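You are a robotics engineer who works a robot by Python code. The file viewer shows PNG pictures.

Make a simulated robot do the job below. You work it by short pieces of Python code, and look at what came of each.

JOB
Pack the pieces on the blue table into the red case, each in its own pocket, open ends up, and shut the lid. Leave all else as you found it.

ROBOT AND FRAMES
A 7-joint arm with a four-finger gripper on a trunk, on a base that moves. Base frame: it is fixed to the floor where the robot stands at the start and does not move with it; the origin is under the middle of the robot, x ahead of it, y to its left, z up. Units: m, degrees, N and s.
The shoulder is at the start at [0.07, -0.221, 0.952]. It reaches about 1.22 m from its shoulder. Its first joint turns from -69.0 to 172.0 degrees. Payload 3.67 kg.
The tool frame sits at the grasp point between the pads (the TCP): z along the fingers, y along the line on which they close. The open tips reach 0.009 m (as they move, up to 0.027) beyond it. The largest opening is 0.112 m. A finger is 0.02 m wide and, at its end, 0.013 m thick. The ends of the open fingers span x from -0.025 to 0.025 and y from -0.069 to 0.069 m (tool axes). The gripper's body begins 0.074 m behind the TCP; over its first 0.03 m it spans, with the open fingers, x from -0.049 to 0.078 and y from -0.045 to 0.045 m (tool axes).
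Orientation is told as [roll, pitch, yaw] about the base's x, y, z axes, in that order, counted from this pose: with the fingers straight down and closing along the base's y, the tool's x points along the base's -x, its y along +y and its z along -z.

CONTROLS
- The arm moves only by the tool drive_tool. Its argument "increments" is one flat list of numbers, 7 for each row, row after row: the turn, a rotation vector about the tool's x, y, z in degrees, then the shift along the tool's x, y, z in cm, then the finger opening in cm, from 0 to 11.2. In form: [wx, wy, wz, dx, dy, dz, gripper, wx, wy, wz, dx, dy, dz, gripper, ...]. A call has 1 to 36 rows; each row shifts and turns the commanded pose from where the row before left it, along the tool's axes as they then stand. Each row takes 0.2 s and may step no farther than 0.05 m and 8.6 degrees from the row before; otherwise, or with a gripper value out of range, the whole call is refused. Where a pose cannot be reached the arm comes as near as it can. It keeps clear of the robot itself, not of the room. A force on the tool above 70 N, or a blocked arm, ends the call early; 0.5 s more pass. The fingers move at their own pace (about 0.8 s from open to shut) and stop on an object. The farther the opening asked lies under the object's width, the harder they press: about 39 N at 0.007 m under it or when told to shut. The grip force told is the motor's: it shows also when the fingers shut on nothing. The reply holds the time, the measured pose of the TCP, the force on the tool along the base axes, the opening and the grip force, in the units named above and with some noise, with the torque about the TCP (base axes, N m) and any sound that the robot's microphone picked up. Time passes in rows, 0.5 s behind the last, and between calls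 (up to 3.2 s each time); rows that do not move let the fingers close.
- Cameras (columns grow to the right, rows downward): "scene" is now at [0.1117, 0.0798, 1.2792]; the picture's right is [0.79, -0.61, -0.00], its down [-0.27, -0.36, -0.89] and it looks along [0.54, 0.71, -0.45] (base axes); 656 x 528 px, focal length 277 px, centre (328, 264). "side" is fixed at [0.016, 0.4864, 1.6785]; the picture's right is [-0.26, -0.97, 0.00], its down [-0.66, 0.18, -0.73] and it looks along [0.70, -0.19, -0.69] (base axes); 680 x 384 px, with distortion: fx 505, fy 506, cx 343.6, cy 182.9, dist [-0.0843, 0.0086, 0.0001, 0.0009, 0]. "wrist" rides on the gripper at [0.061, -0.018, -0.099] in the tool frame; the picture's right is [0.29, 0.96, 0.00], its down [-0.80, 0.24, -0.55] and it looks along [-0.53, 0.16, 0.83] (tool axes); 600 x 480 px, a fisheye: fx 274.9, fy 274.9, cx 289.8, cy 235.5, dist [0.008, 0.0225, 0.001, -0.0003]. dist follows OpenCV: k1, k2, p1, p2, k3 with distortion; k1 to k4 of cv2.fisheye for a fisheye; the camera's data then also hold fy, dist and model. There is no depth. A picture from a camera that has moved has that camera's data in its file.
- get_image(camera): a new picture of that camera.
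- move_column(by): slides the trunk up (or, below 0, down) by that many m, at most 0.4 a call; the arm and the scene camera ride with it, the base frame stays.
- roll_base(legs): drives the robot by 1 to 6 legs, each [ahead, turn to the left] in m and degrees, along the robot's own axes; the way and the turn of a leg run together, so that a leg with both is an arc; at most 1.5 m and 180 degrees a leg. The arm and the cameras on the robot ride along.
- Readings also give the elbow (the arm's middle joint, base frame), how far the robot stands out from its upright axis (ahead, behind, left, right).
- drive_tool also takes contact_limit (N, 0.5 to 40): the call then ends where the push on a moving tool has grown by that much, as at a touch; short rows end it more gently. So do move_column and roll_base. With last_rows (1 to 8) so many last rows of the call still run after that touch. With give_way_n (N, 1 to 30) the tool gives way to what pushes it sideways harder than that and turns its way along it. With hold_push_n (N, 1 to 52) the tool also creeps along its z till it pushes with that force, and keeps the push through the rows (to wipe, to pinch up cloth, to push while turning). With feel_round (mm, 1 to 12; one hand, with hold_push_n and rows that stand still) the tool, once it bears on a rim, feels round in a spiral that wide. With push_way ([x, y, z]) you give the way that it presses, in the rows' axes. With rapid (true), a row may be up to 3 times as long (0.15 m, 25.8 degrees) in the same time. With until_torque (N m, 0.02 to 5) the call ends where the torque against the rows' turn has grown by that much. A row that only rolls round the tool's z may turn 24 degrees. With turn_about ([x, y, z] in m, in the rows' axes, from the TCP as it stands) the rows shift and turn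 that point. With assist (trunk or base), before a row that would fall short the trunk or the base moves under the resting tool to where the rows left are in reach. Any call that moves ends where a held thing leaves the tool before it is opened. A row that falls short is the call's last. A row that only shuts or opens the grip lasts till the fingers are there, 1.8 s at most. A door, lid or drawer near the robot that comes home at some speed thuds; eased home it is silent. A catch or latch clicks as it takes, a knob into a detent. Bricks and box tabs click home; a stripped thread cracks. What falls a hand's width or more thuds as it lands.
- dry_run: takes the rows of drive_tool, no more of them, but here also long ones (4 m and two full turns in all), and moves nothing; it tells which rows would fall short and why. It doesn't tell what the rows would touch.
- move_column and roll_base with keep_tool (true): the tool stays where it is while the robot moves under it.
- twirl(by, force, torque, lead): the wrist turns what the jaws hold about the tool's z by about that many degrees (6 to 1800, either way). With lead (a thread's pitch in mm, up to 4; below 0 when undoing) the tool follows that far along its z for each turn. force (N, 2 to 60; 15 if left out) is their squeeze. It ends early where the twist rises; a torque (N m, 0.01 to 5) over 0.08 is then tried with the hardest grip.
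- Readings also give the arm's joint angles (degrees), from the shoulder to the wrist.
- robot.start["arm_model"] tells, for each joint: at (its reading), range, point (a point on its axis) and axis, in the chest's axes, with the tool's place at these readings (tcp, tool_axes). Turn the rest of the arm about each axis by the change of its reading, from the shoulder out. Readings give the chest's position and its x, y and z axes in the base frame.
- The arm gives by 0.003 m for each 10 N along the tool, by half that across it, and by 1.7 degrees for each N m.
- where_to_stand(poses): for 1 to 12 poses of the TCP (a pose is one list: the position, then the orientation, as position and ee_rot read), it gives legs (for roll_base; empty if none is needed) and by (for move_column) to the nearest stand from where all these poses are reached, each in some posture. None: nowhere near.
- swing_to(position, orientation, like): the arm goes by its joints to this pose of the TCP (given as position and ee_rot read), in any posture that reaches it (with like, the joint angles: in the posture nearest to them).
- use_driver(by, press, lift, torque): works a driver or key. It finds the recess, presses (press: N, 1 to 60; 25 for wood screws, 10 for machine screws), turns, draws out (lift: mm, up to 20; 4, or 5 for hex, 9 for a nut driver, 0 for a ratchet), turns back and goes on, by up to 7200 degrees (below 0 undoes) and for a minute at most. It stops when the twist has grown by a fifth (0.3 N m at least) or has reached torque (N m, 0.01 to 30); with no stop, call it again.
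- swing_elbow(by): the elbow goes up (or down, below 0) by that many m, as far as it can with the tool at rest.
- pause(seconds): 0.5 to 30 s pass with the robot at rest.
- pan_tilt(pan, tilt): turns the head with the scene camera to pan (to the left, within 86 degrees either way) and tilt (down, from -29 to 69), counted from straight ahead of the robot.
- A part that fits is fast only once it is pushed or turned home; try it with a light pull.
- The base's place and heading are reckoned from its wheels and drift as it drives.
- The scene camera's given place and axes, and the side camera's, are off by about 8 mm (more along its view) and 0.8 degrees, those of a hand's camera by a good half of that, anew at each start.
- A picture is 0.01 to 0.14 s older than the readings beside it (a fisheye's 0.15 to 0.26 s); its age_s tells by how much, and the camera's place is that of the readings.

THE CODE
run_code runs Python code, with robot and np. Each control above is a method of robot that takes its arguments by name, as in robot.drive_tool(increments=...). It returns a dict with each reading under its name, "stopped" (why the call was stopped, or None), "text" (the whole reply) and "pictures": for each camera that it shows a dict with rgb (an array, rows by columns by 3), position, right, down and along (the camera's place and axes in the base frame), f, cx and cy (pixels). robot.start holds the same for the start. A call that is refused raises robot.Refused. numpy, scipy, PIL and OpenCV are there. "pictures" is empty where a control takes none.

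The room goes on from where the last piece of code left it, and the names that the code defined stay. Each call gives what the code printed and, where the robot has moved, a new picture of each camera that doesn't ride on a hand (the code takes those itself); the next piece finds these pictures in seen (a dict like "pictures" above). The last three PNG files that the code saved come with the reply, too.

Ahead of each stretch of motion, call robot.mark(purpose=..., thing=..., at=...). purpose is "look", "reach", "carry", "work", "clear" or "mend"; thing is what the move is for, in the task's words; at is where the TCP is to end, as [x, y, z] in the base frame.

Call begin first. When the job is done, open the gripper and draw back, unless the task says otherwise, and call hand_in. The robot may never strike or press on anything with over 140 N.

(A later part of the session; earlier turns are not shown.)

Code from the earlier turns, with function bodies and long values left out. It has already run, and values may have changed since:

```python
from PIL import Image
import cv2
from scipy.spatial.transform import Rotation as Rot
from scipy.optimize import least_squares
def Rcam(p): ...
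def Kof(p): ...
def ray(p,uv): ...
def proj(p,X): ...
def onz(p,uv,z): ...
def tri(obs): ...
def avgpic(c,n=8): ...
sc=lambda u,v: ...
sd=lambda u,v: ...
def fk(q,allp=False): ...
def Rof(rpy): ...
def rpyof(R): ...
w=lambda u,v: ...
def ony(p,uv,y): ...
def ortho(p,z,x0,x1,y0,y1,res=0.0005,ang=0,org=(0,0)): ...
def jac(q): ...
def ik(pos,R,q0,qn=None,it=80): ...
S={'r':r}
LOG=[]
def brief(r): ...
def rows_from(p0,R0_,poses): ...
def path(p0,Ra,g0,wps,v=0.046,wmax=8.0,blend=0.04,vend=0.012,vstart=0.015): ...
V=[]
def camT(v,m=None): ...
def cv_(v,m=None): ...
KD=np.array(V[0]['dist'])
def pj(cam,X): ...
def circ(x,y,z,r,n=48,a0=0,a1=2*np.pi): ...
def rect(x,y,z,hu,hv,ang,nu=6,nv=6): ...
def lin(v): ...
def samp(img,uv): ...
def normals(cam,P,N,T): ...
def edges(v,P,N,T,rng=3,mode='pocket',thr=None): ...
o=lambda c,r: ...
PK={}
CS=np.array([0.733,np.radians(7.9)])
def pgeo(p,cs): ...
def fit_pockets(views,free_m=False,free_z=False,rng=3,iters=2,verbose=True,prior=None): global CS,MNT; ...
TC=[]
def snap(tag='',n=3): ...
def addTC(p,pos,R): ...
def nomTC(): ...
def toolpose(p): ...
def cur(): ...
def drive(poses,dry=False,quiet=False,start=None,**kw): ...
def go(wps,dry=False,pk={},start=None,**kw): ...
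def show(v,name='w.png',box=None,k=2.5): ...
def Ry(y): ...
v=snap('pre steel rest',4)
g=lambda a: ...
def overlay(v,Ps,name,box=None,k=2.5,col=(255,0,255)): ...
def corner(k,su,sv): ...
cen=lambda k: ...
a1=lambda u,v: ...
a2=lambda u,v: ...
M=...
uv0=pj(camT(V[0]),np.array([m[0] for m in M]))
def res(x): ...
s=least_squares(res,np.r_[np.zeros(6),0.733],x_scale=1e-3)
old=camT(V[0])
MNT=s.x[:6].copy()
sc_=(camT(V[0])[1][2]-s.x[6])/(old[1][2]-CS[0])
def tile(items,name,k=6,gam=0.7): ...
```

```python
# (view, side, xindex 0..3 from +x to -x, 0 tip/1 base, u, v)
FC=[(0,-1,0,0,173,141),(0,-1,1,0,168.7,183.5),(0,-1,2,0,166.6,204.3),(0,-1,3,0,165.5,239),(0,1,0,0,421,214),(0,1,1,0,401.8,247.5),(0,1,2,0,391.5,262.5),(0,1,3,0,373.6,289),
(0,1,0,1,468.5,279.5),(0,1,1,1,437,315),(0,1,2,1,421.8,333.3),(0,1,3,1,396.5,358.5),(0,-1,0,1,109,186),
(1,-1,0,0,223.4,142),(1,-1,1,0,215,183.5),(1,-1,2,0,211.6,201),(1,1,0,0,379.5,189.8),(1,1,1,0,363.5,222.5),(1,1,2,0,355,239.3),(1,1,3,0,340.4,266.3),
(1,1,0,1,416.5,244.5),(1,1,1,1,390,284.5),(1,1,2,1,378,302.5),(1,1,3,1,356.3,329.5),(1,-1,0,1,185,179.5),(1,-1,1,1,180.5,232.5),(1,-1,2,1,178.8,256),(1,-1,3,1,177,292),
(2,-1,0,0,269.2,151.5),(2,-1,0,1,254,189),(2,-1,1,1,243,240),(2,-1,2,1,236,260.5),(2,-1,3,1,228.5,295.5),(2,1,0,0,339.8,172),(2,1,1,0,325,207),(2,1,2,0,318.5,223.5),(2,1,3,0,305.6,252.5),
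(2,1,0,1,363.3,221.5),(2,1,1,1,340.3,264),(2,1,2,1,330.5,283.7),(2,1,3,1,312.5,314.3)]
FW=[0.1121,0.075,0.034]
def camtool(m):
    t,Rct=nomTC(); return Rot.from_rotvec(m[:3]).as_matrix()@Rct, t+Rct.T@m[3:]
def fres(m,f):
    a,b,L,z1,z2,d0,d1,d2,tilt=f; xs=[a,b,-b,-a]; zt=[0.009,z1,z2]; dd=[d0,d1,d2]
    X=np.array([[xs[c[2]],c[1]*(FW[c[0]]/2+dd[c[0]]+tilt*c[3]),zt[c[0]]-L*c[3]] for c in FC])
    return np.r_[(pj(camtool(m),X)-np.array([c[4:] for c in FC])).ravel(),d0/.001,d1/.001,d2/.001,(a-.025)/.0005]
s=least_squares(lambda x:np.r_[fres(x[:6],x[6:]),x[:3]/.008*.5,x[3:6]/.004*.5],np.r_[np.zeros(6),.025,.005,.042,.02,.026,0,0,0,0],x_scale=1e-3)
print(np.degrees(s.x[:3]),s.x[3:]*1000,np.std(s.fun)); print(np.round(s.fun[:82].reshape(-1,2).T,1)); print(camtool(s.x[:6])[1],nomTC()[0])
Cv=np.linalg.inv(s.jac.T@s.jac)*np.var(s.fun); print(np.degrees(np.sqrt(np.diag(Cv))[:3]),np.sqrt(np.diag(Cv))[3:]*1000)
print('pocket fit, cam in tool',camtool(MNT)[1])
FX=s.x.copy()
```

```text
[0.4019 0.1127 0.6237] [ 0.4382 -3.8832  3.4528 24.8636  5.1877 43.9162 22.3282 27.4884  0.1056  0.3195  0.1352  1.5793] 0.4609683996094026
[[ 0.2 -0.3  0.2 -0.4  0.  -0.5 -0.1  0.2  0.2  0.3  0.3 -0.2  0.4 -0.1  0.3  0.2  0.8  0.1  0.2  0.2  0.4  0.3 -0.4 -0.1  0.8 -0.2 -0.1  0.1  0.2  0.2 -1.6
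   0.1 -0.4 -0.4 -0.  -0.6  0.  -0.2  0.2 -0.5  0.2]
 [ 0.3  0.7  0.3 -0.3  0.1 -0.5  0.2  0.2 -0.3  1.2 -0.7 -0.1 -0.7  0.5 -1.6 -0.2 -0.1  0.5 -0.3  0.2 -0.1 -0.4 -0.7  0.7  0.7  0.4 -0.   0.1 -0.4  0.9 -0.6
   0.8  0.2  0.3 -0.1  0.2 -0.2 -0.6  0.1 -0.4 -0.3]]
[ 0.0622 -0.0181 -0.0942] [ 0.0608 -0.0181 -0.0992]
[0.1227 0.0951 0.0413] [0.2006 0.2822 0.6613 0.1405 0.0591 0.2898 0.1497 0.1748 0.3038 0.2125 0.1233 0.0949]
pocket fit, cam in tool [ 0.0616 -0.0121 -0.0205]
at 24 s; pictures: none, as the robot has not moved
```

```python
BIAS=0.25
def rob(r,s=0.35): return np.sign(r)*s*np.sqrt(2*(np.sqrt(1+(r/s)**2)-1))
def ba(views,sp=0.001,sr=0.1,rng=2,iters=2,verbose=True,fw=1.0,we=1.0):
    global MNT,CS,FX,BIAS
    keys=list(PK); nv=len(views)
    for v in views: v.setdefault('d',np.zeros(6))
    G=[pgeo(PK[k],CS) for k in keys]; P,N,T=[np.vstack([g[j] for g in G]) for j in range(3)]
    for v in views:
        if '_E' not in v: v['_E']=edges(v,P,N,T,rng)[:3]
    x0=np.r_[MNT,CS,FX[6:],BIAS,np.concatenate([v['d'] for v in views]),np.concatenate([PK[k] for k in keys])]; o0=18+6*nv; idx=np.cumsum([o0]+[len(PK[k]) for k in keys])
    def res(x,split=False):
        P=np.vstack([pgeo(x[idx[i]:idx[i+1]],x[6:8])[0] for i in range(len(keys))]); o_=[]
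        for j,v in enumerate(views):
            v['d']=x[18+6*j:24+6*j]; e,n,ok=v['_E']; o_.append(((pj(camT(v,x[:6]),P[ok])-e[ok])*n[ok]).sum(1)+x[17])
        if split: return o_
        D=x[18:o0].reshape(-1,6)
        return np.r_[rob(np.concatenate(o_))/0.4*we,fres(x[:6],x[8:17])/0.6*fw,x[:3]/0.008,x[3:6]/0.004,(D[:,:3]/np.radians(sr)).ravel(),(D[:,3:]/sp).ravel(),(x[17]-.25)/.2]
    s=least_squares(res,x0,x_scale='jac'); x=s.x; o_=res(x,True)
    MNT=x[:6].copy();CS=x[6:8].copy();FX=np.r_[MNT,x[8:17]];BIAS=x[17]
    for i,k in enumerate(keys): PK[k]=x[idx[i]:idx[i+1]].copy()
    for v,rr in zip(views,o_):
        v['d']=v['d'].copy(); print('%-16s n=%d rms=%.2f'%(v['tag'],len(rr),np.sqrt(np.mean(np.minimum(rr**2,1))) if len(rr) else 0),'d deg',np.round(np.degrees(v['d'][:3]),2),'mm',np.round(v['d'][3:]*1000,1))
    print('cost',s.cost,'MNT deg',np.degrees(MNT[:3]),'mm',MNT[3:]*1000,'cam in tool',camtool(MNT)[1],'foam z',CS[0],'ang',np.degrees(CS[1]),'bias',BIAS,'fing rms',np.std(fres(MNT,FX[6:])),FX[6:]*1000)
    if verbose:
        u=np.array([np.cos(CS[1]),np.sin(CS[1])]);w_=np.array([-u[1],u[0]])
        for k in keys: print(k,PK[k][:2],'size mm',np.round(PK[k][2:]*2000,1),'uv',np.round([(PK[k][:2]-PK['s6'][:2])@u*1000,(PK[k][:2]-PK['s6'][:2])@w_*1000],1))
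G=[pgeo(PK[k],CS) for k in PK]; P,N,T=[np.vstack([g[j] for g in G]) for j in range(3)]
for v in V: v['_E']=edges(v,P,N,T,1.5)[:3]
MNT=FX[:6].copy(); CS[0]=0.737
ba(V,sp=1e-5,sr=1e-3,verbose=False)
ba(V,sp=0.001,sr=0.1)
```

```text
stand            n=601 rms=0.16 d deg [0. 0. 0.] mm [ 0. -0.  0.]
way1             n=278 rms=0.34 d deg [-0. -0. -0.] mm [-0.  0.  0.]
pre steel rest   n=178 rms=0.23 d deg [0. 0. 0.] mm [ 0. -0. -0.]
cost 181.79063098757456 MNT deg [0.0419 0.2473 0.528 ] mm [ 0.7628 -3.1292  5.4173] cam in tool [ 0.0607 -0.0173 -0.0929] foam z 0.7408128836280221 ang 8.147976205599946 bias -0.08548867253550226 fing rms 0.5251092235549387 [24.3798  5.0805 43.5213 22.1675 27.2489 -0.8259 -0.2492 -0.0459  1.3647]
stand            n=601 rms=0.10 d deg [ 0.08 -0.01  0.08] mm [-0.2 -0.8  0.8]
way1             n=278 rms=0.14 d deg [-0.02  0.01 -0.07] mm [ 0.2  0.4 -0.4]
pre steel rest   n=178 rms=0.14 d deg [ 0.01 -0.03  0.01] mm [ 0.   0.5 -0.5]
cost 70.8695246539948 MNT deg [0.3073 0.1345 0.609 ] mm [ 0.4906 -3.6687  3.4351] cam in tool [ 0.0621 -0.018  -0.0943] foam z 0.7433492917143639 ang 8.274999693282092 bias 0.05713416393593438 fing rms 0.46688121008242317 [24.8377  5.1818 44.0027 22.3424 27.5082  0.1018  0.3305  0.1565  1.5386]
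P1 [0.5434 0.8448] size mm [69.3] uv [ 67.9 324.7]
P2 [0.5575 0.762 ] size mm [40.5] uv [ 70.  240.7]
P3 [0.5688 0.6838] size mm [57.3] uv [ 70.  161.8]
P4 [0.5802 0.6058] size mm [48.6] uv [70.  82.9]
P5 [0.59   0.5385] size mm [32.5] uv [70.  14.9]
s1 [0.4949 0.7066] size mm [25.6] uv [  0.1 194.9]
s2 [0.5014 0.662 ] size mm [25.5] uv [  0.1 149.9]
s3 [0.5075 0.6195] size mm [19.8] uv [  0.  106.9]
s4 [0.5131 0.5809] size mm [20.] uv [ 0. 68.]
s5 [0.5182 0.5463] size mm [14.7] uv [ 0. 33.]
s6 [0.5229 0.5137] size mm [14.8] uv [0. 0.]
c1 [0.4735 0.8529] size mm [27.4 27.3] uv [ -0.  342.7]
c2 [0.4807 0.8035] size mm [27.9 27.9] uv [ -0.1 292.8]
c3 [0.488 0.754] size mm [27.8 27.8] uv [  0.1 242.8]
A1 [0.4301 0.8102] size mm [ 26.7 101.6] uv [-49.1 306.8]
A2 [0.4474 0.6916] size mm [ 26.7 101.6] uv [-49.  186.9]
A3 [0.4668 0.5591] size mm [ 18.7 117.5] uv [-49.  53.]
B1 [0.3925 0.7644] size mm [ 17.6 181.4] uv [-92.9 266.9]
B2 [0.4208 0.5697] size mm [ 22.6 151.5] uv [-92.9  70.1]
at 24 s; pictures: none, as the robot has not moved
```

```python
def tipz(w): return float(np.interp(w,[0,0.02,0.034,0.05,0.06,0.075,0.09,0.1,0.1121],[0.0262,0.0272,0.0273,0.0263,0.025,0.0222,0.018,0.0145,0.009]))
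def rays(cam,uv):
    n=cv2.fisheye.undistortPoints(np.array(uv,float).reshape(-1,1,2),np.array([[274.9,0,289.8],[0,274.9,235.5],[0,0,1]]),KD).reshape(-1,2)
    d=np.c_[n,np.ones(len(n))]@cam[0]; return d/np.linalg.norm(d,axis=1,keepdims=True)
def hit(cam,uv,ax,val):
    d=rays(cam,uv); return cam[1]+d*((val-cam[1][ax])/d[:,ax])[:,None]
ct=camtool(MNT)
print('knuckle L',hit(ct,[(216,182),(189,190),(241,192)],0,0.026),'knuckle R',hit(ct,[(395,233),(414,243)],0,0.026),'pivot',hit(ct,[(143,355),(464,391)],0,0.032))
print('tip outer',hit(ct,[(241,146),(258,146),(237,158),(223,173)],0,0.0235))
def gmask(w):
    m=np.zeros((480,600),np.uint8); t=tipz(w); ct=camtool(MNT)
    def hull(P): cv2.fillConvexPoly(m,cv2.convexHull(pj(ct,np.array(P)).round().astype(np.int32)),1)
    for s in(-1,1):
        for x0,x1 in((.004,.026),(-.026,-.004)):
            hull([[x,s*(w/2+y),z] for x in(x0,x1) for y,z in((-.0005,t+.001),(.015,t+.001),(.017,t-.025),(.02,t-.046),(0.0005,t-.046))])
            hull([[x,s*(w/2+y),z] for x in(x0,x1+.002) for y,z in((.006,t-.04),(.024,t-.04),(.024,t-.06),(.002,t-.06))]+[[x,s*y,-.075] for x in(x0,x1) for y in(.012,.045)])
    cv2.fillPoly(m,[np.array([(0,480),(25,420),(60,365),(95,335),(115,312),(160,308),(190,330),(203,358),(300,370),(412,380),(430,360),(470,360),(497,405),(540,480)])],1)
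    return cv2.dilate(m,np.ones((5,5),np.uint8))>0
for v in V: v['mask']=gmask(v['width'])
def cylgeo(c,a,r,h,C,ns=10,ne=14,ends=(-1,1),side=True):
    d=C-c; da=d@a; dp=d-da*a; D=np.linalg.norm(dp); e1=dp/D; e2=np.cross(a,e1); ph=np.arccos(min(r/D,.999)); P=[];N=[];T=[]
    if side:
        for s in(-1,1):
            n=np.cos(ph)*e1+s*np.sin(ph)*e2; t=np.linspace(-.85,.85,ns)[:,None]*h
            P.append(c+t*a+r*n);N.append(np.tile(n,(ns,1)));T.append(np.tile(a,(ns,1)))
    for s in ends:
        th=np.linspace(-.8,.8,ne)*ph if s*da<h else np.pi+np.linspace(-.9,.9,ne)*(np.pi-ph)
        n=np.cos(th)[:,None]*e1+np.sin(th)[:,None]*e2; P.append(c+s*h*a+r*n);N.append(n*0+s*a if s*da<h else n);T.append(np.cross(a,n))
    return np.vstack(P),np.vstack(N),np.vstack(T)
ZT=0.711
def cat(*g): return tuple(np.vstack([x[j] for x in g]) for j in range(3))
EZ=np.array([0,0,1.])
def geo(kind,p,C):
    if kind=='lie': return cylgeo(p[:3],np.array([-np.sin(p[5]),np.cos(p[5]),0]),p[3],p[4],C,ns=16,ne=8)
    if kind=='stand':  # x,y,ztop,r,zbottom
        return cat(circ(p[0],p[1],p[2],p[3],28),cylgeo(np.array([p[0],p[1],(p[2]+p[4])/2]),EZ,p[3],(p[2]-p[4])/2,C,ns=5,ne=10,ends=(-1,)))
    if kind=='rim': return circ(p[0],p[1],p[2],p[3],40)
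PC={}
def fitp(name,views,rng=(4,2.5,1.5),fix=(),pri={},thr=18,quiet=False,gf=None):
    kind,p=PC[name]; p=np.array(p,float); gf=gf or (lambda p,C:geo(kind,p,C)); free=[i for i in range(len(p)) if i not in fix]; cams=[camT(v) for v in views]; p00=p.copy()
    for rg in rng:
        E=[edges(v,*gf(p,c[1]),rg,'e',thr)[:3] for v,c in zip(views,cams)]
        def res(x,split=False):
            q=p.copy();q[free]=x; o_=[((pj(c,gf(q,c[1])[0][ok])-e[ok])*n[ok]).sum(1) for c,(e,n,ok) in zip(cams,E)]
            if split: return o_
            r_=np.concatenate(o_); return np.r_[np.sign(r_)*.5*np.sqrt(np.log1p((r_/.5)**2)),(q-p00)/0.02,[(q[i]-m)/s_*.5 for i,(m,s_) in pri.items()]]
        s=least_squares(res,p[free],x_scale=1e-3); p[free]=s.x
    PC[name]=(kind,p)
    if not quiet: print(name,np.round(p*1000,1),[(len(r_),round(float(np.median(np.abs(r_))),2)) for r_ in res(s.x,True) if len(r_)])
    return p
def tri2(obs):
    A=np.zeros((3,3));b=np.zeros(3)
    for v,uv in obs:
        c=camT(v);d=rays(c,[uv])[0];M=np.eye(3)-np.outer(d,d);A+=M;b+=M@c[1]
    return np.linalg.solve(A,b)
for nm,(e0,e1),r_ in [('steel',([(0,238,246),(1,374,98),(2,829,112)],[(0,468,326),(1,638,405),(2,646,667)]),.0075),('blue',([(0,266,185),(1,471,46),(2,980,235)],[(0,467,252),(1,701,318)]),.01),
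    ('red1',([(0,333,52),(2,1197,438)],[(0,481,96),(1,853,140),(2,1052,680)]),.012)]:
    A_=tri2([(V[i],w(a,b)) for i,a,b in e0]);B_=tri2([(V[i],w(a,b)) for i,a,b in e1]); print(nm,A_,B_)
    PC[nm]=('lie',np.r_[(A_+B_)/2,r_,np.linalg.norm(A_-B_)/2,np.arctan2(A_[0]-B_[0],B_[1]-A_[1])]); fitp(nm,V)
p=PC['red1'][1].copy(); p[:2]-=0.046*np.array([np.cos(CS[1]),np.sin(CS[1])]); PC['red2']=('lie',p); fitp('red2',V,rng=(6,4,2.5,1.5))
for nm,obs,r_ in [('white1',[(1,188,373),(2,201,56)],.0115),('diff',[(0,184,348),(1,212,197)],.015),('yb1',[(0,125,366),(1,104,166)],.009),('ys1',[(0,135,284),(1,184,62)],.006),('cup',[(1,36,267),(0,113,437)],.027)]:
    X=tri2([(V[i],w(a,b)) for i,a,b in obs]); PC[nm]=('stand',np.r_[X,r_,ZT]); print(X); fitp(nm,V)
def showp(v,name,box=None,k=2.5,names=None): overlay(v,[geo(PC[n][0],PC[n][1],camT(v)[1])[0] for n in (names or PC)],name,box,k)
showp(V[1],'w1.png',(0,0,420,200),3.5); showp(V[2],'w2.png',(40,0,600,320),2.7)
Image.fromarray((V[2]['rgb']*(1-.5*V[2]['mask'][...,None]*np.array([1,1,0]))).astype(np.uint8)).save('m.png')
```

```text
knuckle L [[ 0.026  -0.0304 -0.0203]
 [ 0.026  -0.0359 -0.0291]
 [ 0.026  -0.0222 -0.0225]] knuckle R [[ 0.026   0.0296 -0.0206]
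 [ 0.026   0.0365 -0.0236]] pivot [[ 0.032  -0.0264 -0.08  ]
 [ 0.032   0.0208 -0.0797]]
tip outer [[ 0.0235 -0.0304  0.0281]
 [ 0.0235 -0.0231  0.0351]
 [ 0.0235 -0.0291  0.0111]
 [ 0.0235 -0.0308 -0.0069]]
steel [0.6084 0.2911 0.7417] [0.583  0.4655 0.7379]
steel [594.7 377.9 739.2   6.4  89.4 143.3] [(48, 0.11), (47, 0.13), (36, 0.36)]
blue [0.5622 0.2993 0.7444] [0.54   0.4445 0.7432]
blue [551.6 371.4 741.6  10.3  74.5 144.5] [(48, 0.13), (48, 0.11), (19, 0.17)]
red1 [0.4703 0.3091 0.746 ] [0.4544 0.4064 0.745 ]
red1 [462.6 358.6 744.6  12.   49.5 148.3] [(48, 0.14), (27, 0.05), (30, 0.1)]
red2 [418.4 352.  744.5  12.   49.8 150.8] [(18, 0.08), (17, 0.16), (41, 0.22)]
[0.7663 0.3267 0.7484]
white1 [766.9 326.7 748.1  12.  720.1] [(47, 0.16), (47, 0.12)]
[0.6891 0.2782 0.7566]
diff [685.7 280.4 761.7  14.7 720.3] [(48, 0.2), (48, 0.17), (6, 0.1)]
[0.739  0.2157 0.746 ]
yb1 [731.8 221.7 755.5   8.3 720.2] [(48, 0.29), (46, 0.23)]
[0.6659 0.2196 0.7547]
ys1 [665.2 220.3 756.3   2.6 718.9] [(39, 0.13), (40, 0.07)]
[0.7764 0.2399 0.7809]
cup [784.1 235.9 779.4  23.8 721.2] [(28, 0.2)]
at 24 s; pictures: w1.png, w2.png, m.png
```

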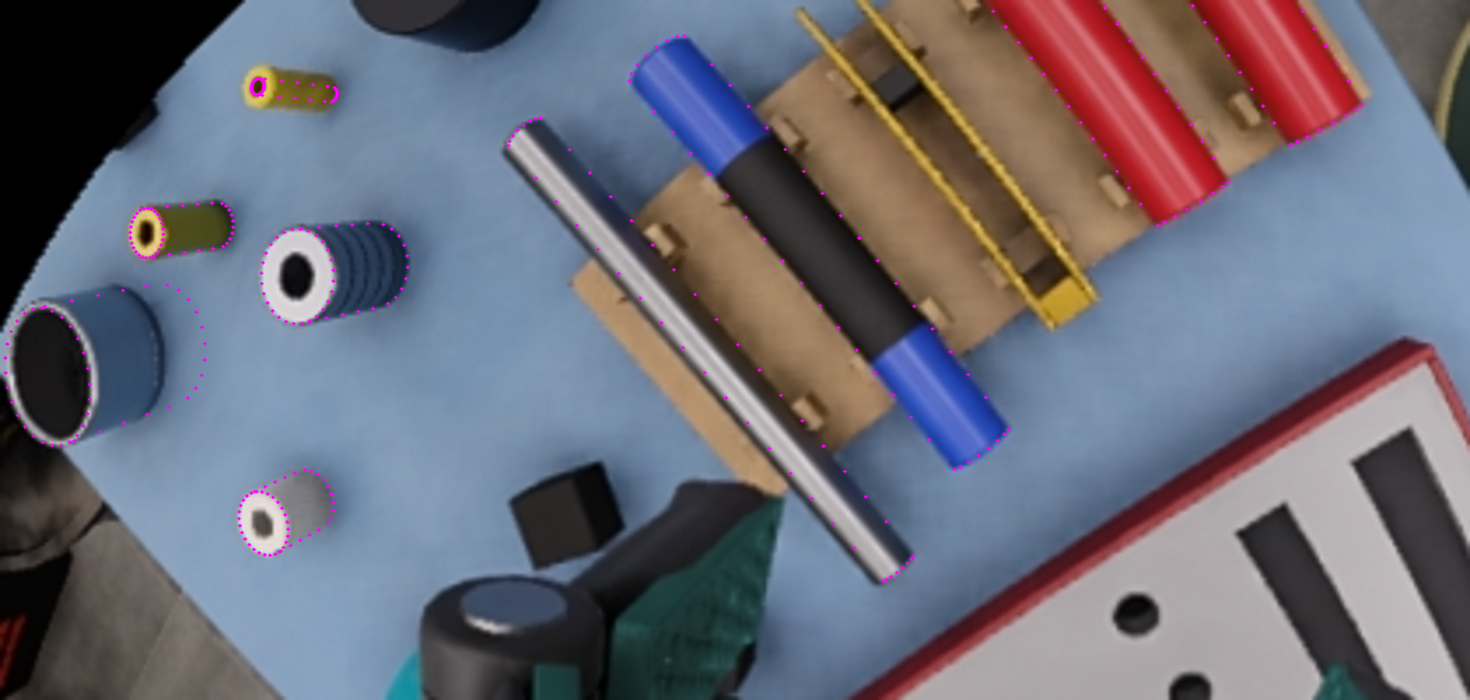

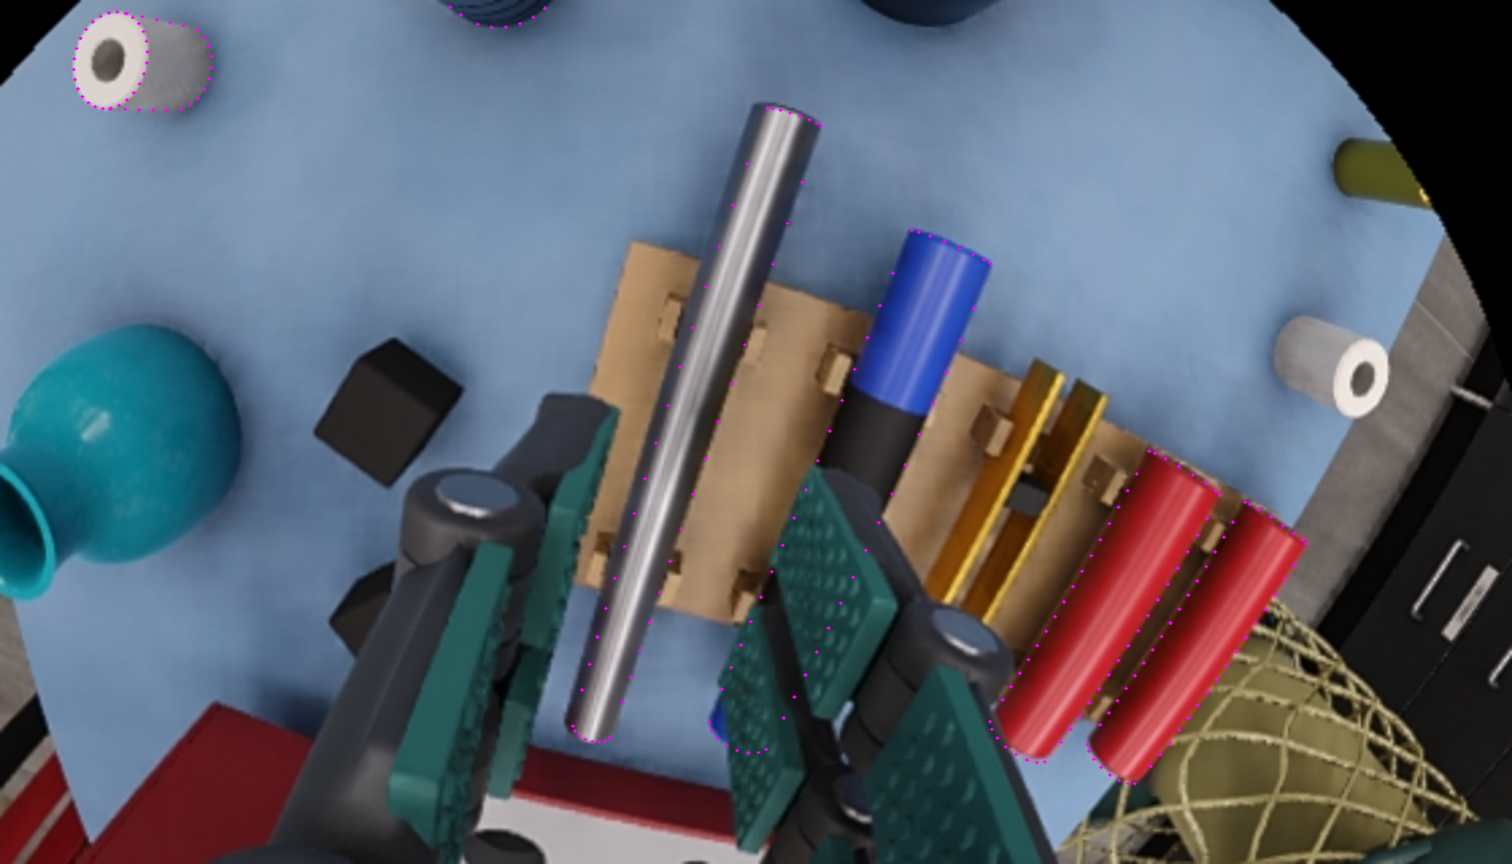

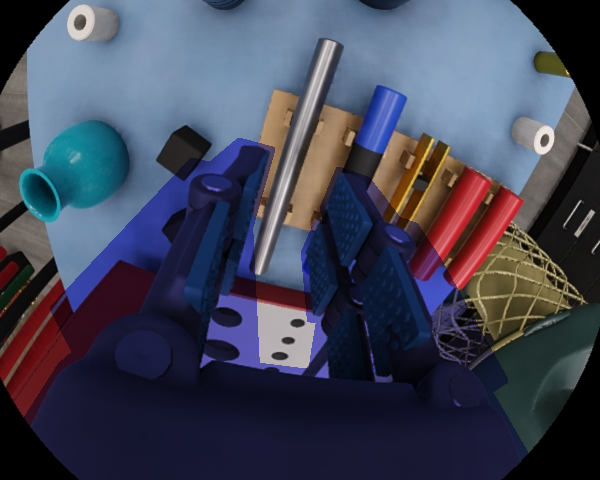

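```python
def tipz(w): return -0.0327+np.sqrt(.06**2-(w/2-.0125)**2)
def gmask(w):
    m=np.zeros((480,600),np.uint8); t=tipz(w); ct=camtool(MNT)
    def hull(P): cv2.fillConvexPoly(m,cv2.convexHull(pj(ct,np.array(P)).round().astype(np.int32)),1)
    a=np.linspace(0,2*np.pi,12)
    for s in(-1,1):
        for x0,x1 in((.005,.025),(-.025,-.005)):
            hull([[x,s*(w/2+y),z] for x in(x0,x1) for y,z in((0,t+.0005),(.014,t+.0005),(.015,t-.025),(.018,t-.046),(0.001,t-.045))])
            hull([[x,s*(w/2+.013+.009*np.cos(b)),t-.049+.009*np.sin(b)] for x in(x0,x1+.001) for b in a]+[[x,s*(.024+.011*np.cos(b)),-.075+.008*np.sin(b)] for x in(x0,x1) for b in a])
    cv2.fillPoly(m,[np.array([(0,480),(25,420),(60,365),(95,335),(115,312),(160,308),(190,330),(203,358),(300,370),(412,380),(430,360),(470,360),(497,405),(540,480)])],1)
    return cv2.dilate(m,np.ones((5,5),np.uint8))>0
for v in V: v['mask']=gmask(v['width'])
def depthscan(v,k):
    cam=camT(v); P,N,T=pgeo(PK[k],CS); d=P-cam[1]; d/=np.linalg.norm(d,axis=1,keepdims=True)
    sc_=(d*N).sum(1); m=sc_>max(0.08,sc_.max()*.8); uv=pj(cam,P).round().astype(int).clip(0,479); m&=~v['mask'][uv[:,1],uv[:,0]]
    if m.sum()<2: return None
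    zs=np.arange(0,0.026,0.0005); prof=np.array([samp(v['rgb'].astype(float),pj(cam,P[m]-[0,0,z])).mean() for z in zs]); return prof
import matplotlib; matplotlib.use('Agg'); import matplotlib.pyplot as plt
fig,ax=plt.subplots(4,5,figsize=(16,11))
for a,k in zip(ax.ravel(),PK):
    for v in V:
        pr=depthscan(v,k)
        if pr is not None: a.plot(np.arange(0,26,.5),pr,label=v['tag'])
    a.set_title(k);a.set_ylim(0,100);a.grid()
plt.tight_layout();plt.savefig('d.png',dpi=80);plt.close()
tile([(V[2],(270,90,380,240)),(V[1],(160,40,270,190))],'w1.png',7,0.8)
```

```text
Traceback (most recent call last):
  File "code18", line 19, in <module>
    import matplotlib; matplotlib.use('Agg'); import matplotlib.pyplot as plt
    ^^^^^^^^^^^^^^^^^
ModuleNotFoundError: No module named 'matplotlib'
at 24 s; pictures: none, as the robot has not moved
```

```python
for k in PK:
    for v in V:
        pr=depthscan(v,k)
        if pr is not None: print(k,v['tag'][:5].ljust(5),' '.join('%3d'%x for x in pr[::2]))
tile([(V[2],(270,90,380,240)),(V[1],(160,40,270,190))],'w1.png',7,0.8)
```

```text
P1 stand 114  97  81  69  63  61  60  61  62  63  63  63  62  60  57  52  47  42  38  34  33  32  32  33  34  34
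P2 stand 111  95  77  62  52  48  46  44  45  46  47  47  46  44  42  39  36  33  30  28  27  26  26  26  26  26
P3 stand 101  89  77  66  59  53  51  50  50  50  50  50  50  48  45  42  39  36  33  31  29  28  28  28  28  28
P3 way1  119  87  65  58  56  57  58  58  59  59  59  59  59  57  55  50  42  36  34  33  34  35  35  35  36  36
P4 stand 100  88  77  67  57  51  45  44  42  42  41  41  40  39  38  35  33  31  28  27  26  25  25  24  24  25
P4 way1  116  87  65  51  47  46  47  48  48  49  49  49  48  47  45  42  37  33  30  29  29  29  30  30  31  31
P5 stand 104  88  73  60  51  46  43  41  40  40  40  40  39  37  35  33  30  27  25  23  21  20  19  18  18  18
P5 way1  119  89  66  55  47  45  46  46  47  47  47  47  47  46  43  38  34  30  27  24  23  23  23  24  24  24
s1 stand 115 100  87  75  65  57  52  48  46  45  44  43  42  41  39  36  34  31  28  26  24  22  22  21  21  21
s2 stand 115 105  95  85  76  68  62  57  53  51  49  47  46  44  42  39  36  33  30  27  25  23  22  21  20  20
s3 stand 108  99  90  82  74  67  61  56  50  46  43  41  39  37  35  33  31  29  27  24  22  21  20  19  18  18
s4 stand 106  97  88  80  71  63  57  52  47  43  40  37  35  33  31  30  28  26  24  23  22  20  19  18  17  17
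s4 way1  124  98  74  60  49  47  47  47  48  48  47  47  46  45  43  39  34  30  26  23  23  23  23  25  27  31
s4 pre s 134  78  53  47  49  50  49  47  45  45  57  88 136 174 182 183 181 180 180 179 179 179 179 178 171 163
s5 stand 106  95  84  73  64  56  50  44  40  36  33  31  28  27  25  24  22  21  19  18  16  15  14  13  13  12
s5 way1  114  89  65  50  43  39  39  40  40  40  40  40  39  37  35  31  28  23  19  18  19  21  27  36  47  61
s5 pre s 125  79  51  44  44  44  43  46  60  92 138 174 180 180 179 179 179 179 179 179 180 181 181 180 176 168
s6 stand 102  91  81  71  62  54  48  43  39  35  33  31  30  28  26  25  23  21  19  17  16  15  13  13  12  12
s6 way1  122 101  81  63  49  43  41  41  42  43  44  43  42  40  36  31  26  21  17  13  11  10  10  10  11  11
s6 pre s 139  84  52  43  44  44  43  41  43  50  76 118 167 178 179 179 178 178 178 178 178 177 168 155 134 113
c1 stand 121  99  80  66  61  61  62  62  62  62  59  55  54  55  57  59  61  64  68  73  74  74  74  76  76  77
c2 stand 122 104  86  72  62  56  53  53  54  53  51  49  48  47  47  47  48  50  52  53  54  56  58  59  59  59
c3 stand 120 103  88  76  66  60  57  56  56  56  54  52  50  49  48  48  48  50  52  55  55  56  57  57  58  57
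A1 stand 129 108  88  74  65  61  60  59  56  52  46  41  38  37  37  38  40  43  44  45  46  49  51  52  53  54
A2 stand 124 109  93  78  67  59  54  50  47  45  41  38  36  34  33  32  32  34  35  36  37  38  38  40  41  42
A3 stand 114 108 101  95  88  82  76  71  65  60  56  52  49  46  43  40  39  37  36  36  35  35  35  36  36  36
B1 stand 129 110  91  75  65  59  53  47  44  43  43  43  44  45  45  46  47  47  47  47  48  49  49  49  49  49
B2 stand 127 117 107  97  87  78  70  63  56  51  46  41  38  35  33  32  31  31  31  31  31  31  32  32  33  33
B2 way1  129  93  67  59  57  57  58  56  52  49  49  50  53  56  58  60  63  67  70  71  72  75  78  78  79  80
at 24 s; pictures: w1.png
```

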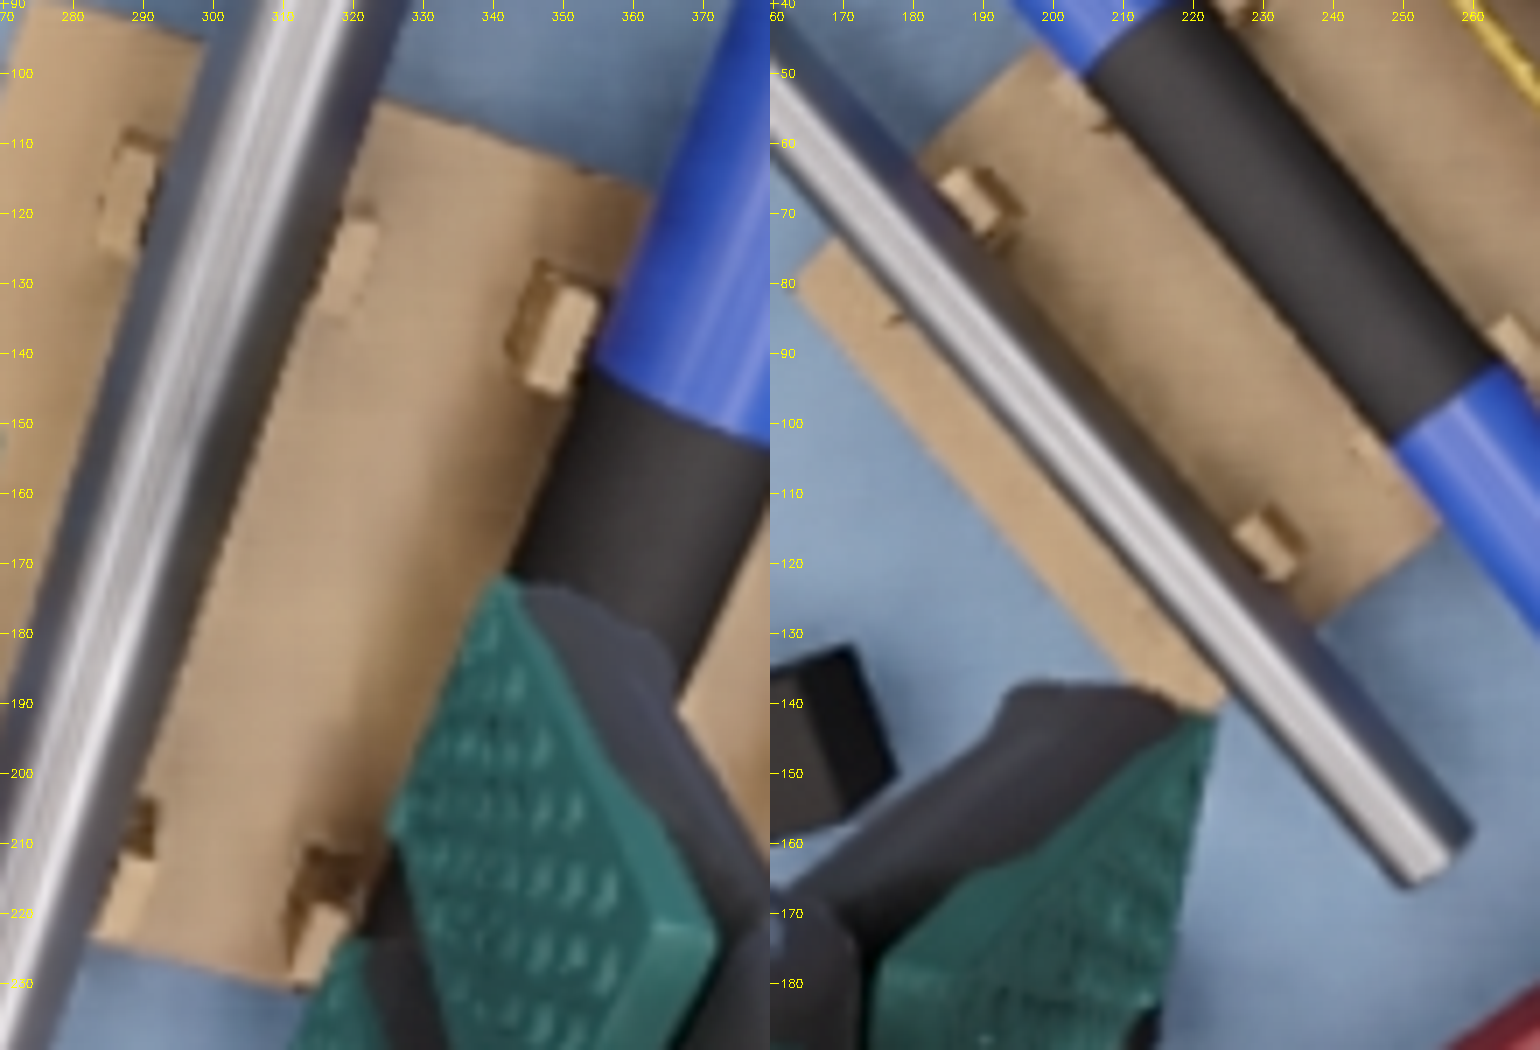

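```python
PC['steel'][1][3]=.0075; fitp('steel',V,rng=(1.5,1.2),pri={3:(.0075,.0001)})
p=PC['steel'][1]; zg=0.7395-0.0035+tipz(0.015)
robot.mark(purpose='reach',thing='steel tube',at=[p[0],p[1],zg])
go([([p[0],p[1],zg],Ry(90+np.degrees(p[5])),0.028)],pk=dict(vend=0.006))
def snap2(tag,n=3):
    v=snap(tag,n); v['mask']=gmask(v['width']); return v
v=snap2('at steel'); showp(v,'w1.png',names=['steel','blue','red1','white1'])
```

```text
steel [595.2 377.9 737.7   7.   89.5 143.6] [(48, 0.31), (46, 0.45), (26, 0.19)]
t 25.2 pos [0.5952, 0.3789, 0.7616] rot [-0.1, 0.3, 98.4] F [0.3, 0.2, 0.2] M [0.0, 0.0, -0.02] w 0.0273 gf 0.0 q [138.3, 76.9, 38.9, 111.4, -82.4, -83.4, -43.6] stop None
   >> joints allow a turn about the tool's z of: [210.0, -120.0]
   rows 3 at [0.5967 0.3792 0.7623] err mm [ 1.5  1.3 -0.8] deg [-0.32 -0.11  0.2 ]
at 25 s; pictures: scene, side, w1.png
```

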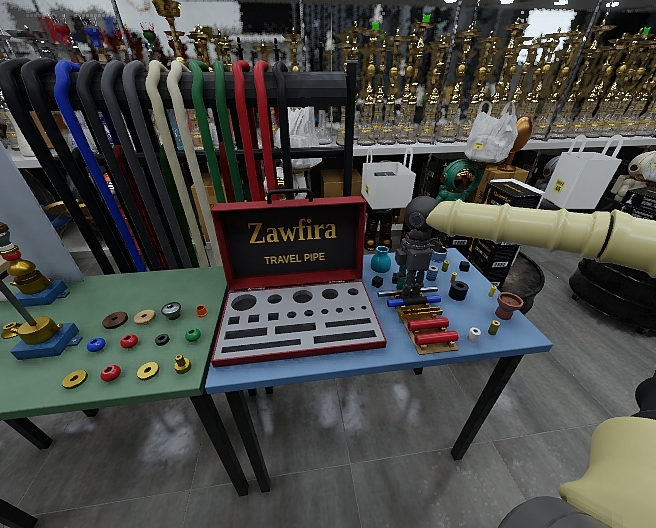

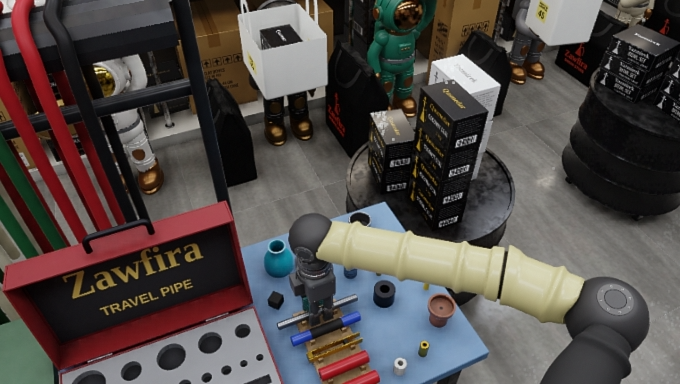

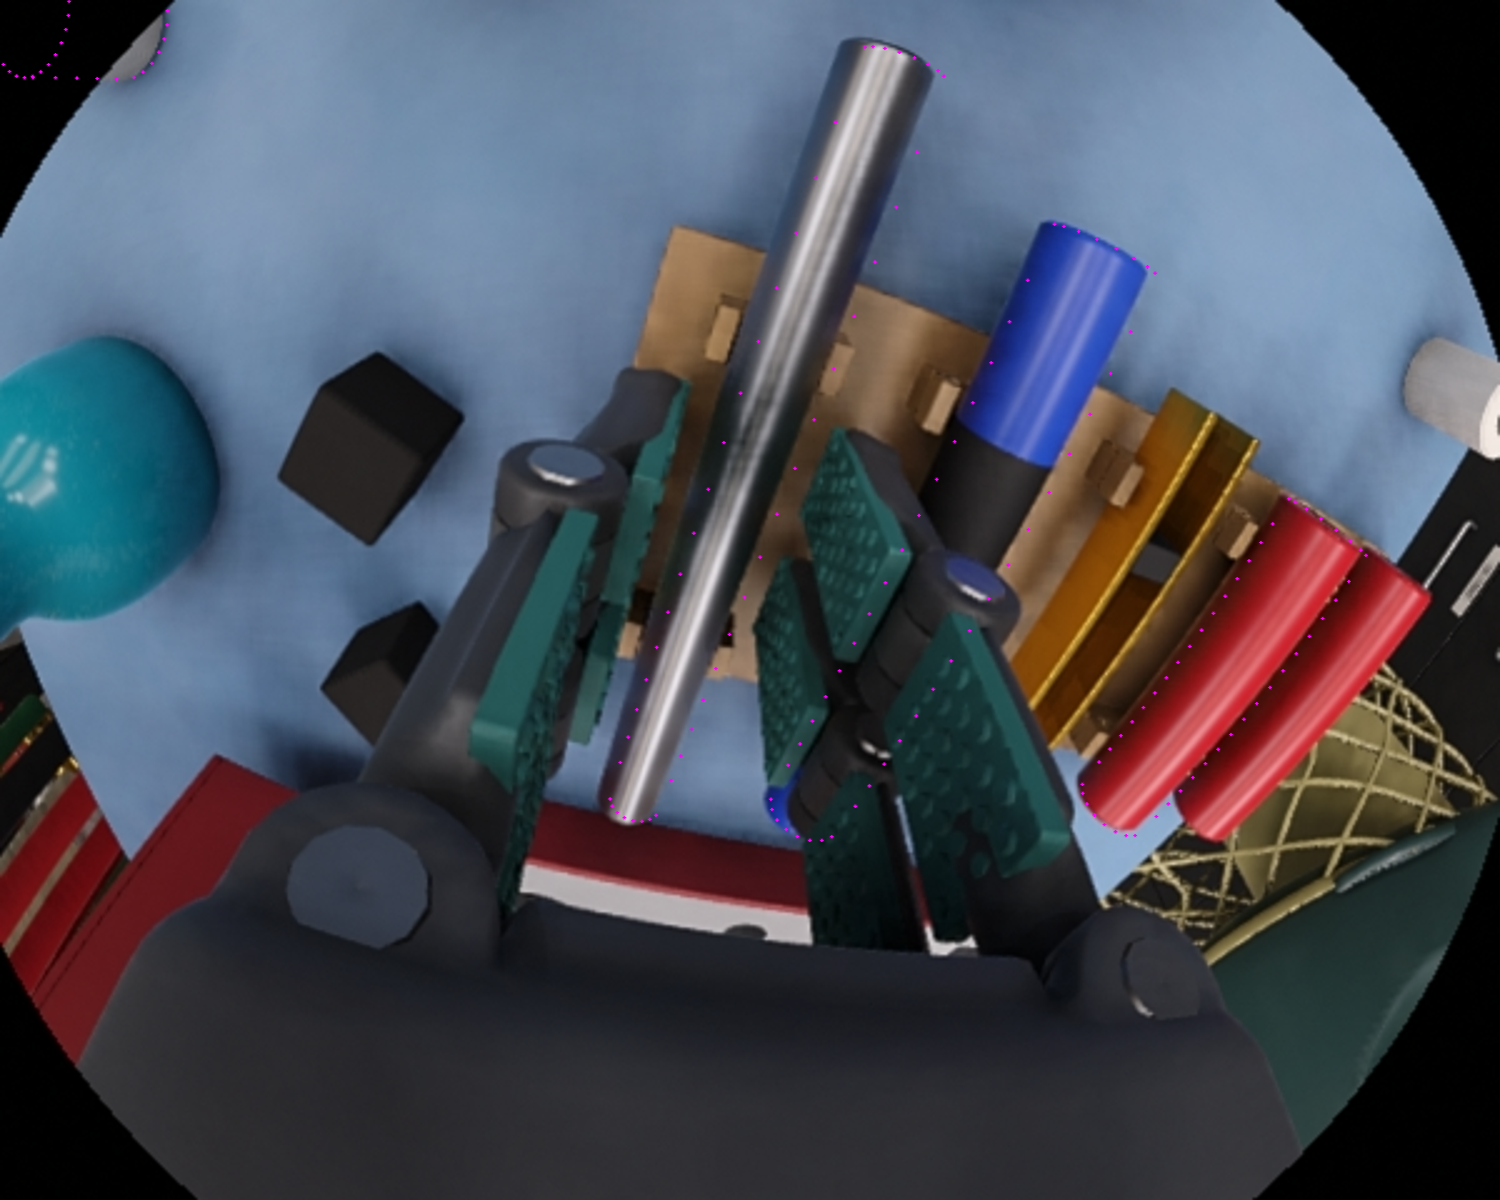

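```python
v2=snap2('at steel rest'); print(v2['position'],V[3]['position'],v2['along'],V[3]['along'],v2['age_s'])
print(cv2.phaseCorrelate(g(v2)[10:140,250:500],g(V[3])[10:140,250:500]))
V[3]=V.pop()
def localize(v,names,pockets=True,rng=(6,4,2.5,1.5),sp=0.0015,sr=0.15,pn=None,quiet=False):
    v.setdefault('d',np.zeros(6))
    for rg in rng:
        C=camT(v)[1]; items=[]
        if pockets:
            P,N,T=cat(*[pgeo(PK[k],CS) for k in (pn or PK)]); e,n,ok=edges(v,P,N,T,rg)[:3]; items.append((P[ok],e[ok],n[ok],np.full(ok.sum(),BIAS)))
        for nm in names:
            P,N,T=geo(*PC[nm],C); e,n,ok=edges(v,P,N,T,rg,'e',18)[:3]; items.append((P[ok],e[ok],n[ok],np.zeros(ok.sum())))
        P,e,n,b=[np.concatenate([i[j] for i in items]) for j in range(4)]
        def res(x,raw=False):
            v['d']=x; r_=((pj(camT(v),P)-e)*n).sum(1)+b
            if raw: return r_
            sc=0.25*rg; return np.r_[np.sign(r_)*sc*np.sqrt(np.log1p((r_/sc)**2))/.4,x[:3]/np.radians(sr),x[3:]/sp]
        s=least_squares(res,v['d'].copy(),x_scale=1e-3); v['d']=s.x.copy()
    rr=res(s.x.copy(),True)
    if not quiet: print(v['tag'],'n',len(rr),'med %.2f'%np.median(np.abs(rr)),'d deg',np.round(np.degrees(v['d'][:3]),2),'mm',np.round(v['d'][3:]*1000,1))
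localize(V[3],['blue','red1','red2','white1'])
showp(V[3],'w1.png',names=['steel','blue','red1','red2','white1'])
for L in LOG[1:]: print(L['start'][0],L['goal'][0],L['got'][0],L['r']['position'],L['r']['chest position'],L['r']['chest axes'],L['r']['robot x, y, heading'])
for v in V:
    T=fk(v['q']); Rb=Rot.from_euler('z',25.35,degrees=True).as_matrix(); print(Rb@T[:3,3]+[-.1865,.5855,.952]-toolpose(v)[0])
```

```text
[0.6235 0.3223 0.8619] [0.6235 0.3223 0.8619] [-0.2345  0.497  -0.8355] [-0.2345  0.497  -0.8355] 0.17
((0.00038843131572718903, 0.5197766059418996), 0.9728673947934752)
at steel rest n 108 med 0.24 d deg [-0.04 -0.1   0.05] mm [-1.4 -0.3  0.4]
[0.4794 0.5906 1.0497] [0.535 0.46  0.93 ] [0.5349 0.4562 0.9301] [0.5339, 0.4573, 0.9281] [-0.1861, 0.5862, 0.9499] [[0.9037, 0.4282, -0.0001], [-0.4282, 0.9037, 0.0007], [0.0004, -0.0005, 1.0]] [-0.1831, 0.5827, 25.6]
[0.5349 0.4562 0.9301] [0.597 0.375 0.82 ] [0.5952 0.3746 0.8207] [0.5948, 0.3748, 0.8202] [-0.186, 0.586, 0.9501] [[0.9037, 0.4282, -0.0001], [-0.4282, 0.9037, 0.0009], [0.0005, -0.0007, 1.0]] [-0.1831, 0.5827, 25.6]
[0.5952 0.3746 0.8207] [0.5952 0.3779 0.7631] [0.5967 0.3792 0.7623] [0.5952, 0.3789, 0.7616] [-0.186, 0.5861, 0.9501] [[0.9037, 0.4282, -0.0002], [-0.4282, 0.9037, 0.0008], [0.0005, -0.0006, 1.0]] [-0.1831, 0.5827, 25.6]
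[-0.001  -0.0013  0.0002]
[-0.001   0.0004  0.0014]
[-0.0017  0.0004  0.0016]
[-0.0023  0.0001  0.0024]
at 25 s; pictures: w1.png
```

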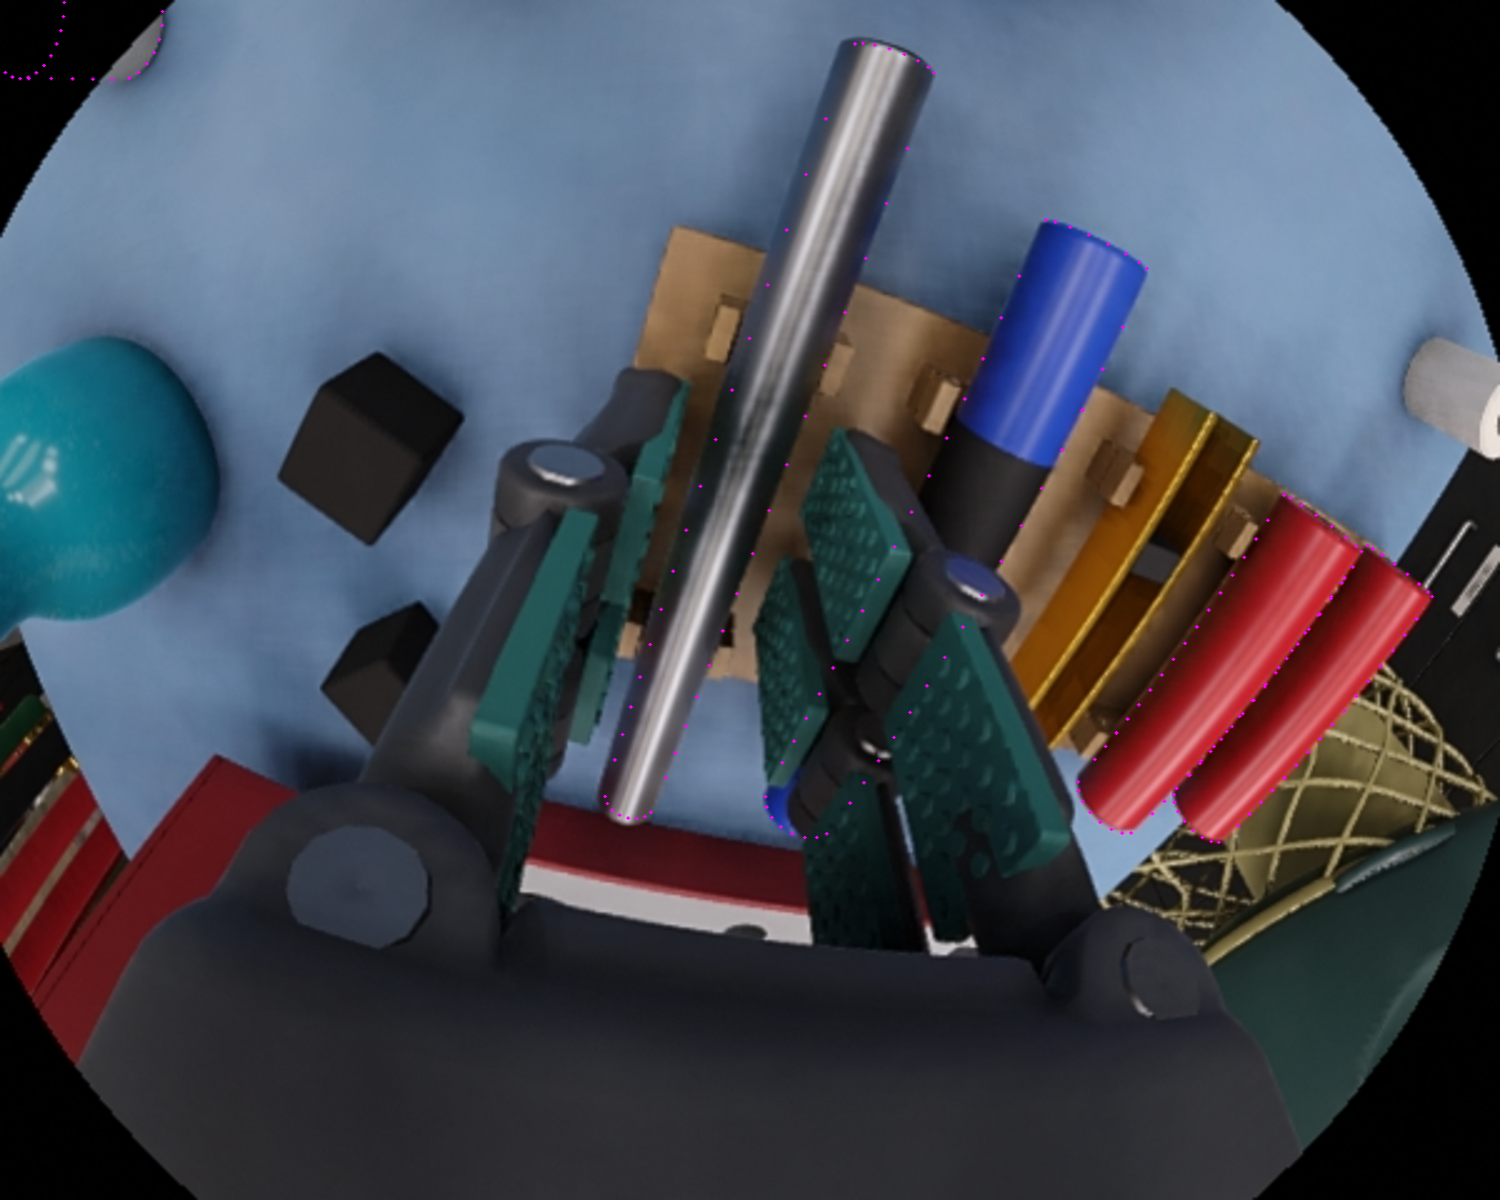

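```python
r=robot.pause(seconds=0.5); S['r']=r; brief(r)
v2=snap2('at steel paused'); print(v2['position'],V[3]['position'],v2['along'],V[3]['along'],v2['right'],V[3]['right'],v2['age_s'])
addTC(v2,v2['tcp'],v2['Rt']); print(np.array(TC))
localize(v2,['blue','red1','red2','white1'])
print(camT(v2)[1],camT(V[3])[1], toolpose(v2)[0])
print(cv2.phaseCorrelate(g(v2)[10:138,250:506],g(V[3])[10:138,250:506]))
```

```text
t 25.7 pos [0.5956, 0.3792, 0.7617] rot [-0.1, 0.3, 98.4] F [0.4, -0.7, -0.1] M [0.04, 0.03, 0.01] w 0.0273 gf 0.0 q [138.2, 76.8, 38.9, 111.4, -82.4, -83.4, -43.6] stop None
   >> mean force: [-0.18, 0.12, -0.13]
[0.6238 0.3226 0.8619] [0.6235 0.3223 0.8619] [-0.2343  0.4971 -0.8354] [-0.2345  0.497  -0.8355] [-0.9055 -0.4244  0.0015] [-0.9054 -0.4246  0.0015] 0.178
[[ 0.0601 -0.0171 -0.0978  0.5032  0.3754 -1.2382]
 [ 0.0605 -0.0178 -0.0991  0.5058  0.3755 -1.2426]
 [ 0.0609 -0.0197 -0.1011  0.506   0.3743 -1.2419]
 [ 0.061  -0.0186 -0.0997  0.5049  0.3742 -1.2399]
 [ 0.0607 -0.0199 -0.0999  0.5052  0.3735 -1.2404]
 [ 0.0606 -0.0198 -0.0998  0.5052  0.3737 -1.2405]]
at steel paused n 104 med 0.26 d deg [-0.05 -0.1   0.07] mm [-1.3 -0.1  0.8]
[0.6225 0.3212 0.8578] [0.6222 0.3207 0.8574] [0.5969 0.3795 0.7622]
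((-0.8568057907104389, 0.68499328455637), 0.9251669417135417)
at 26 s; pictures: scene, side
```

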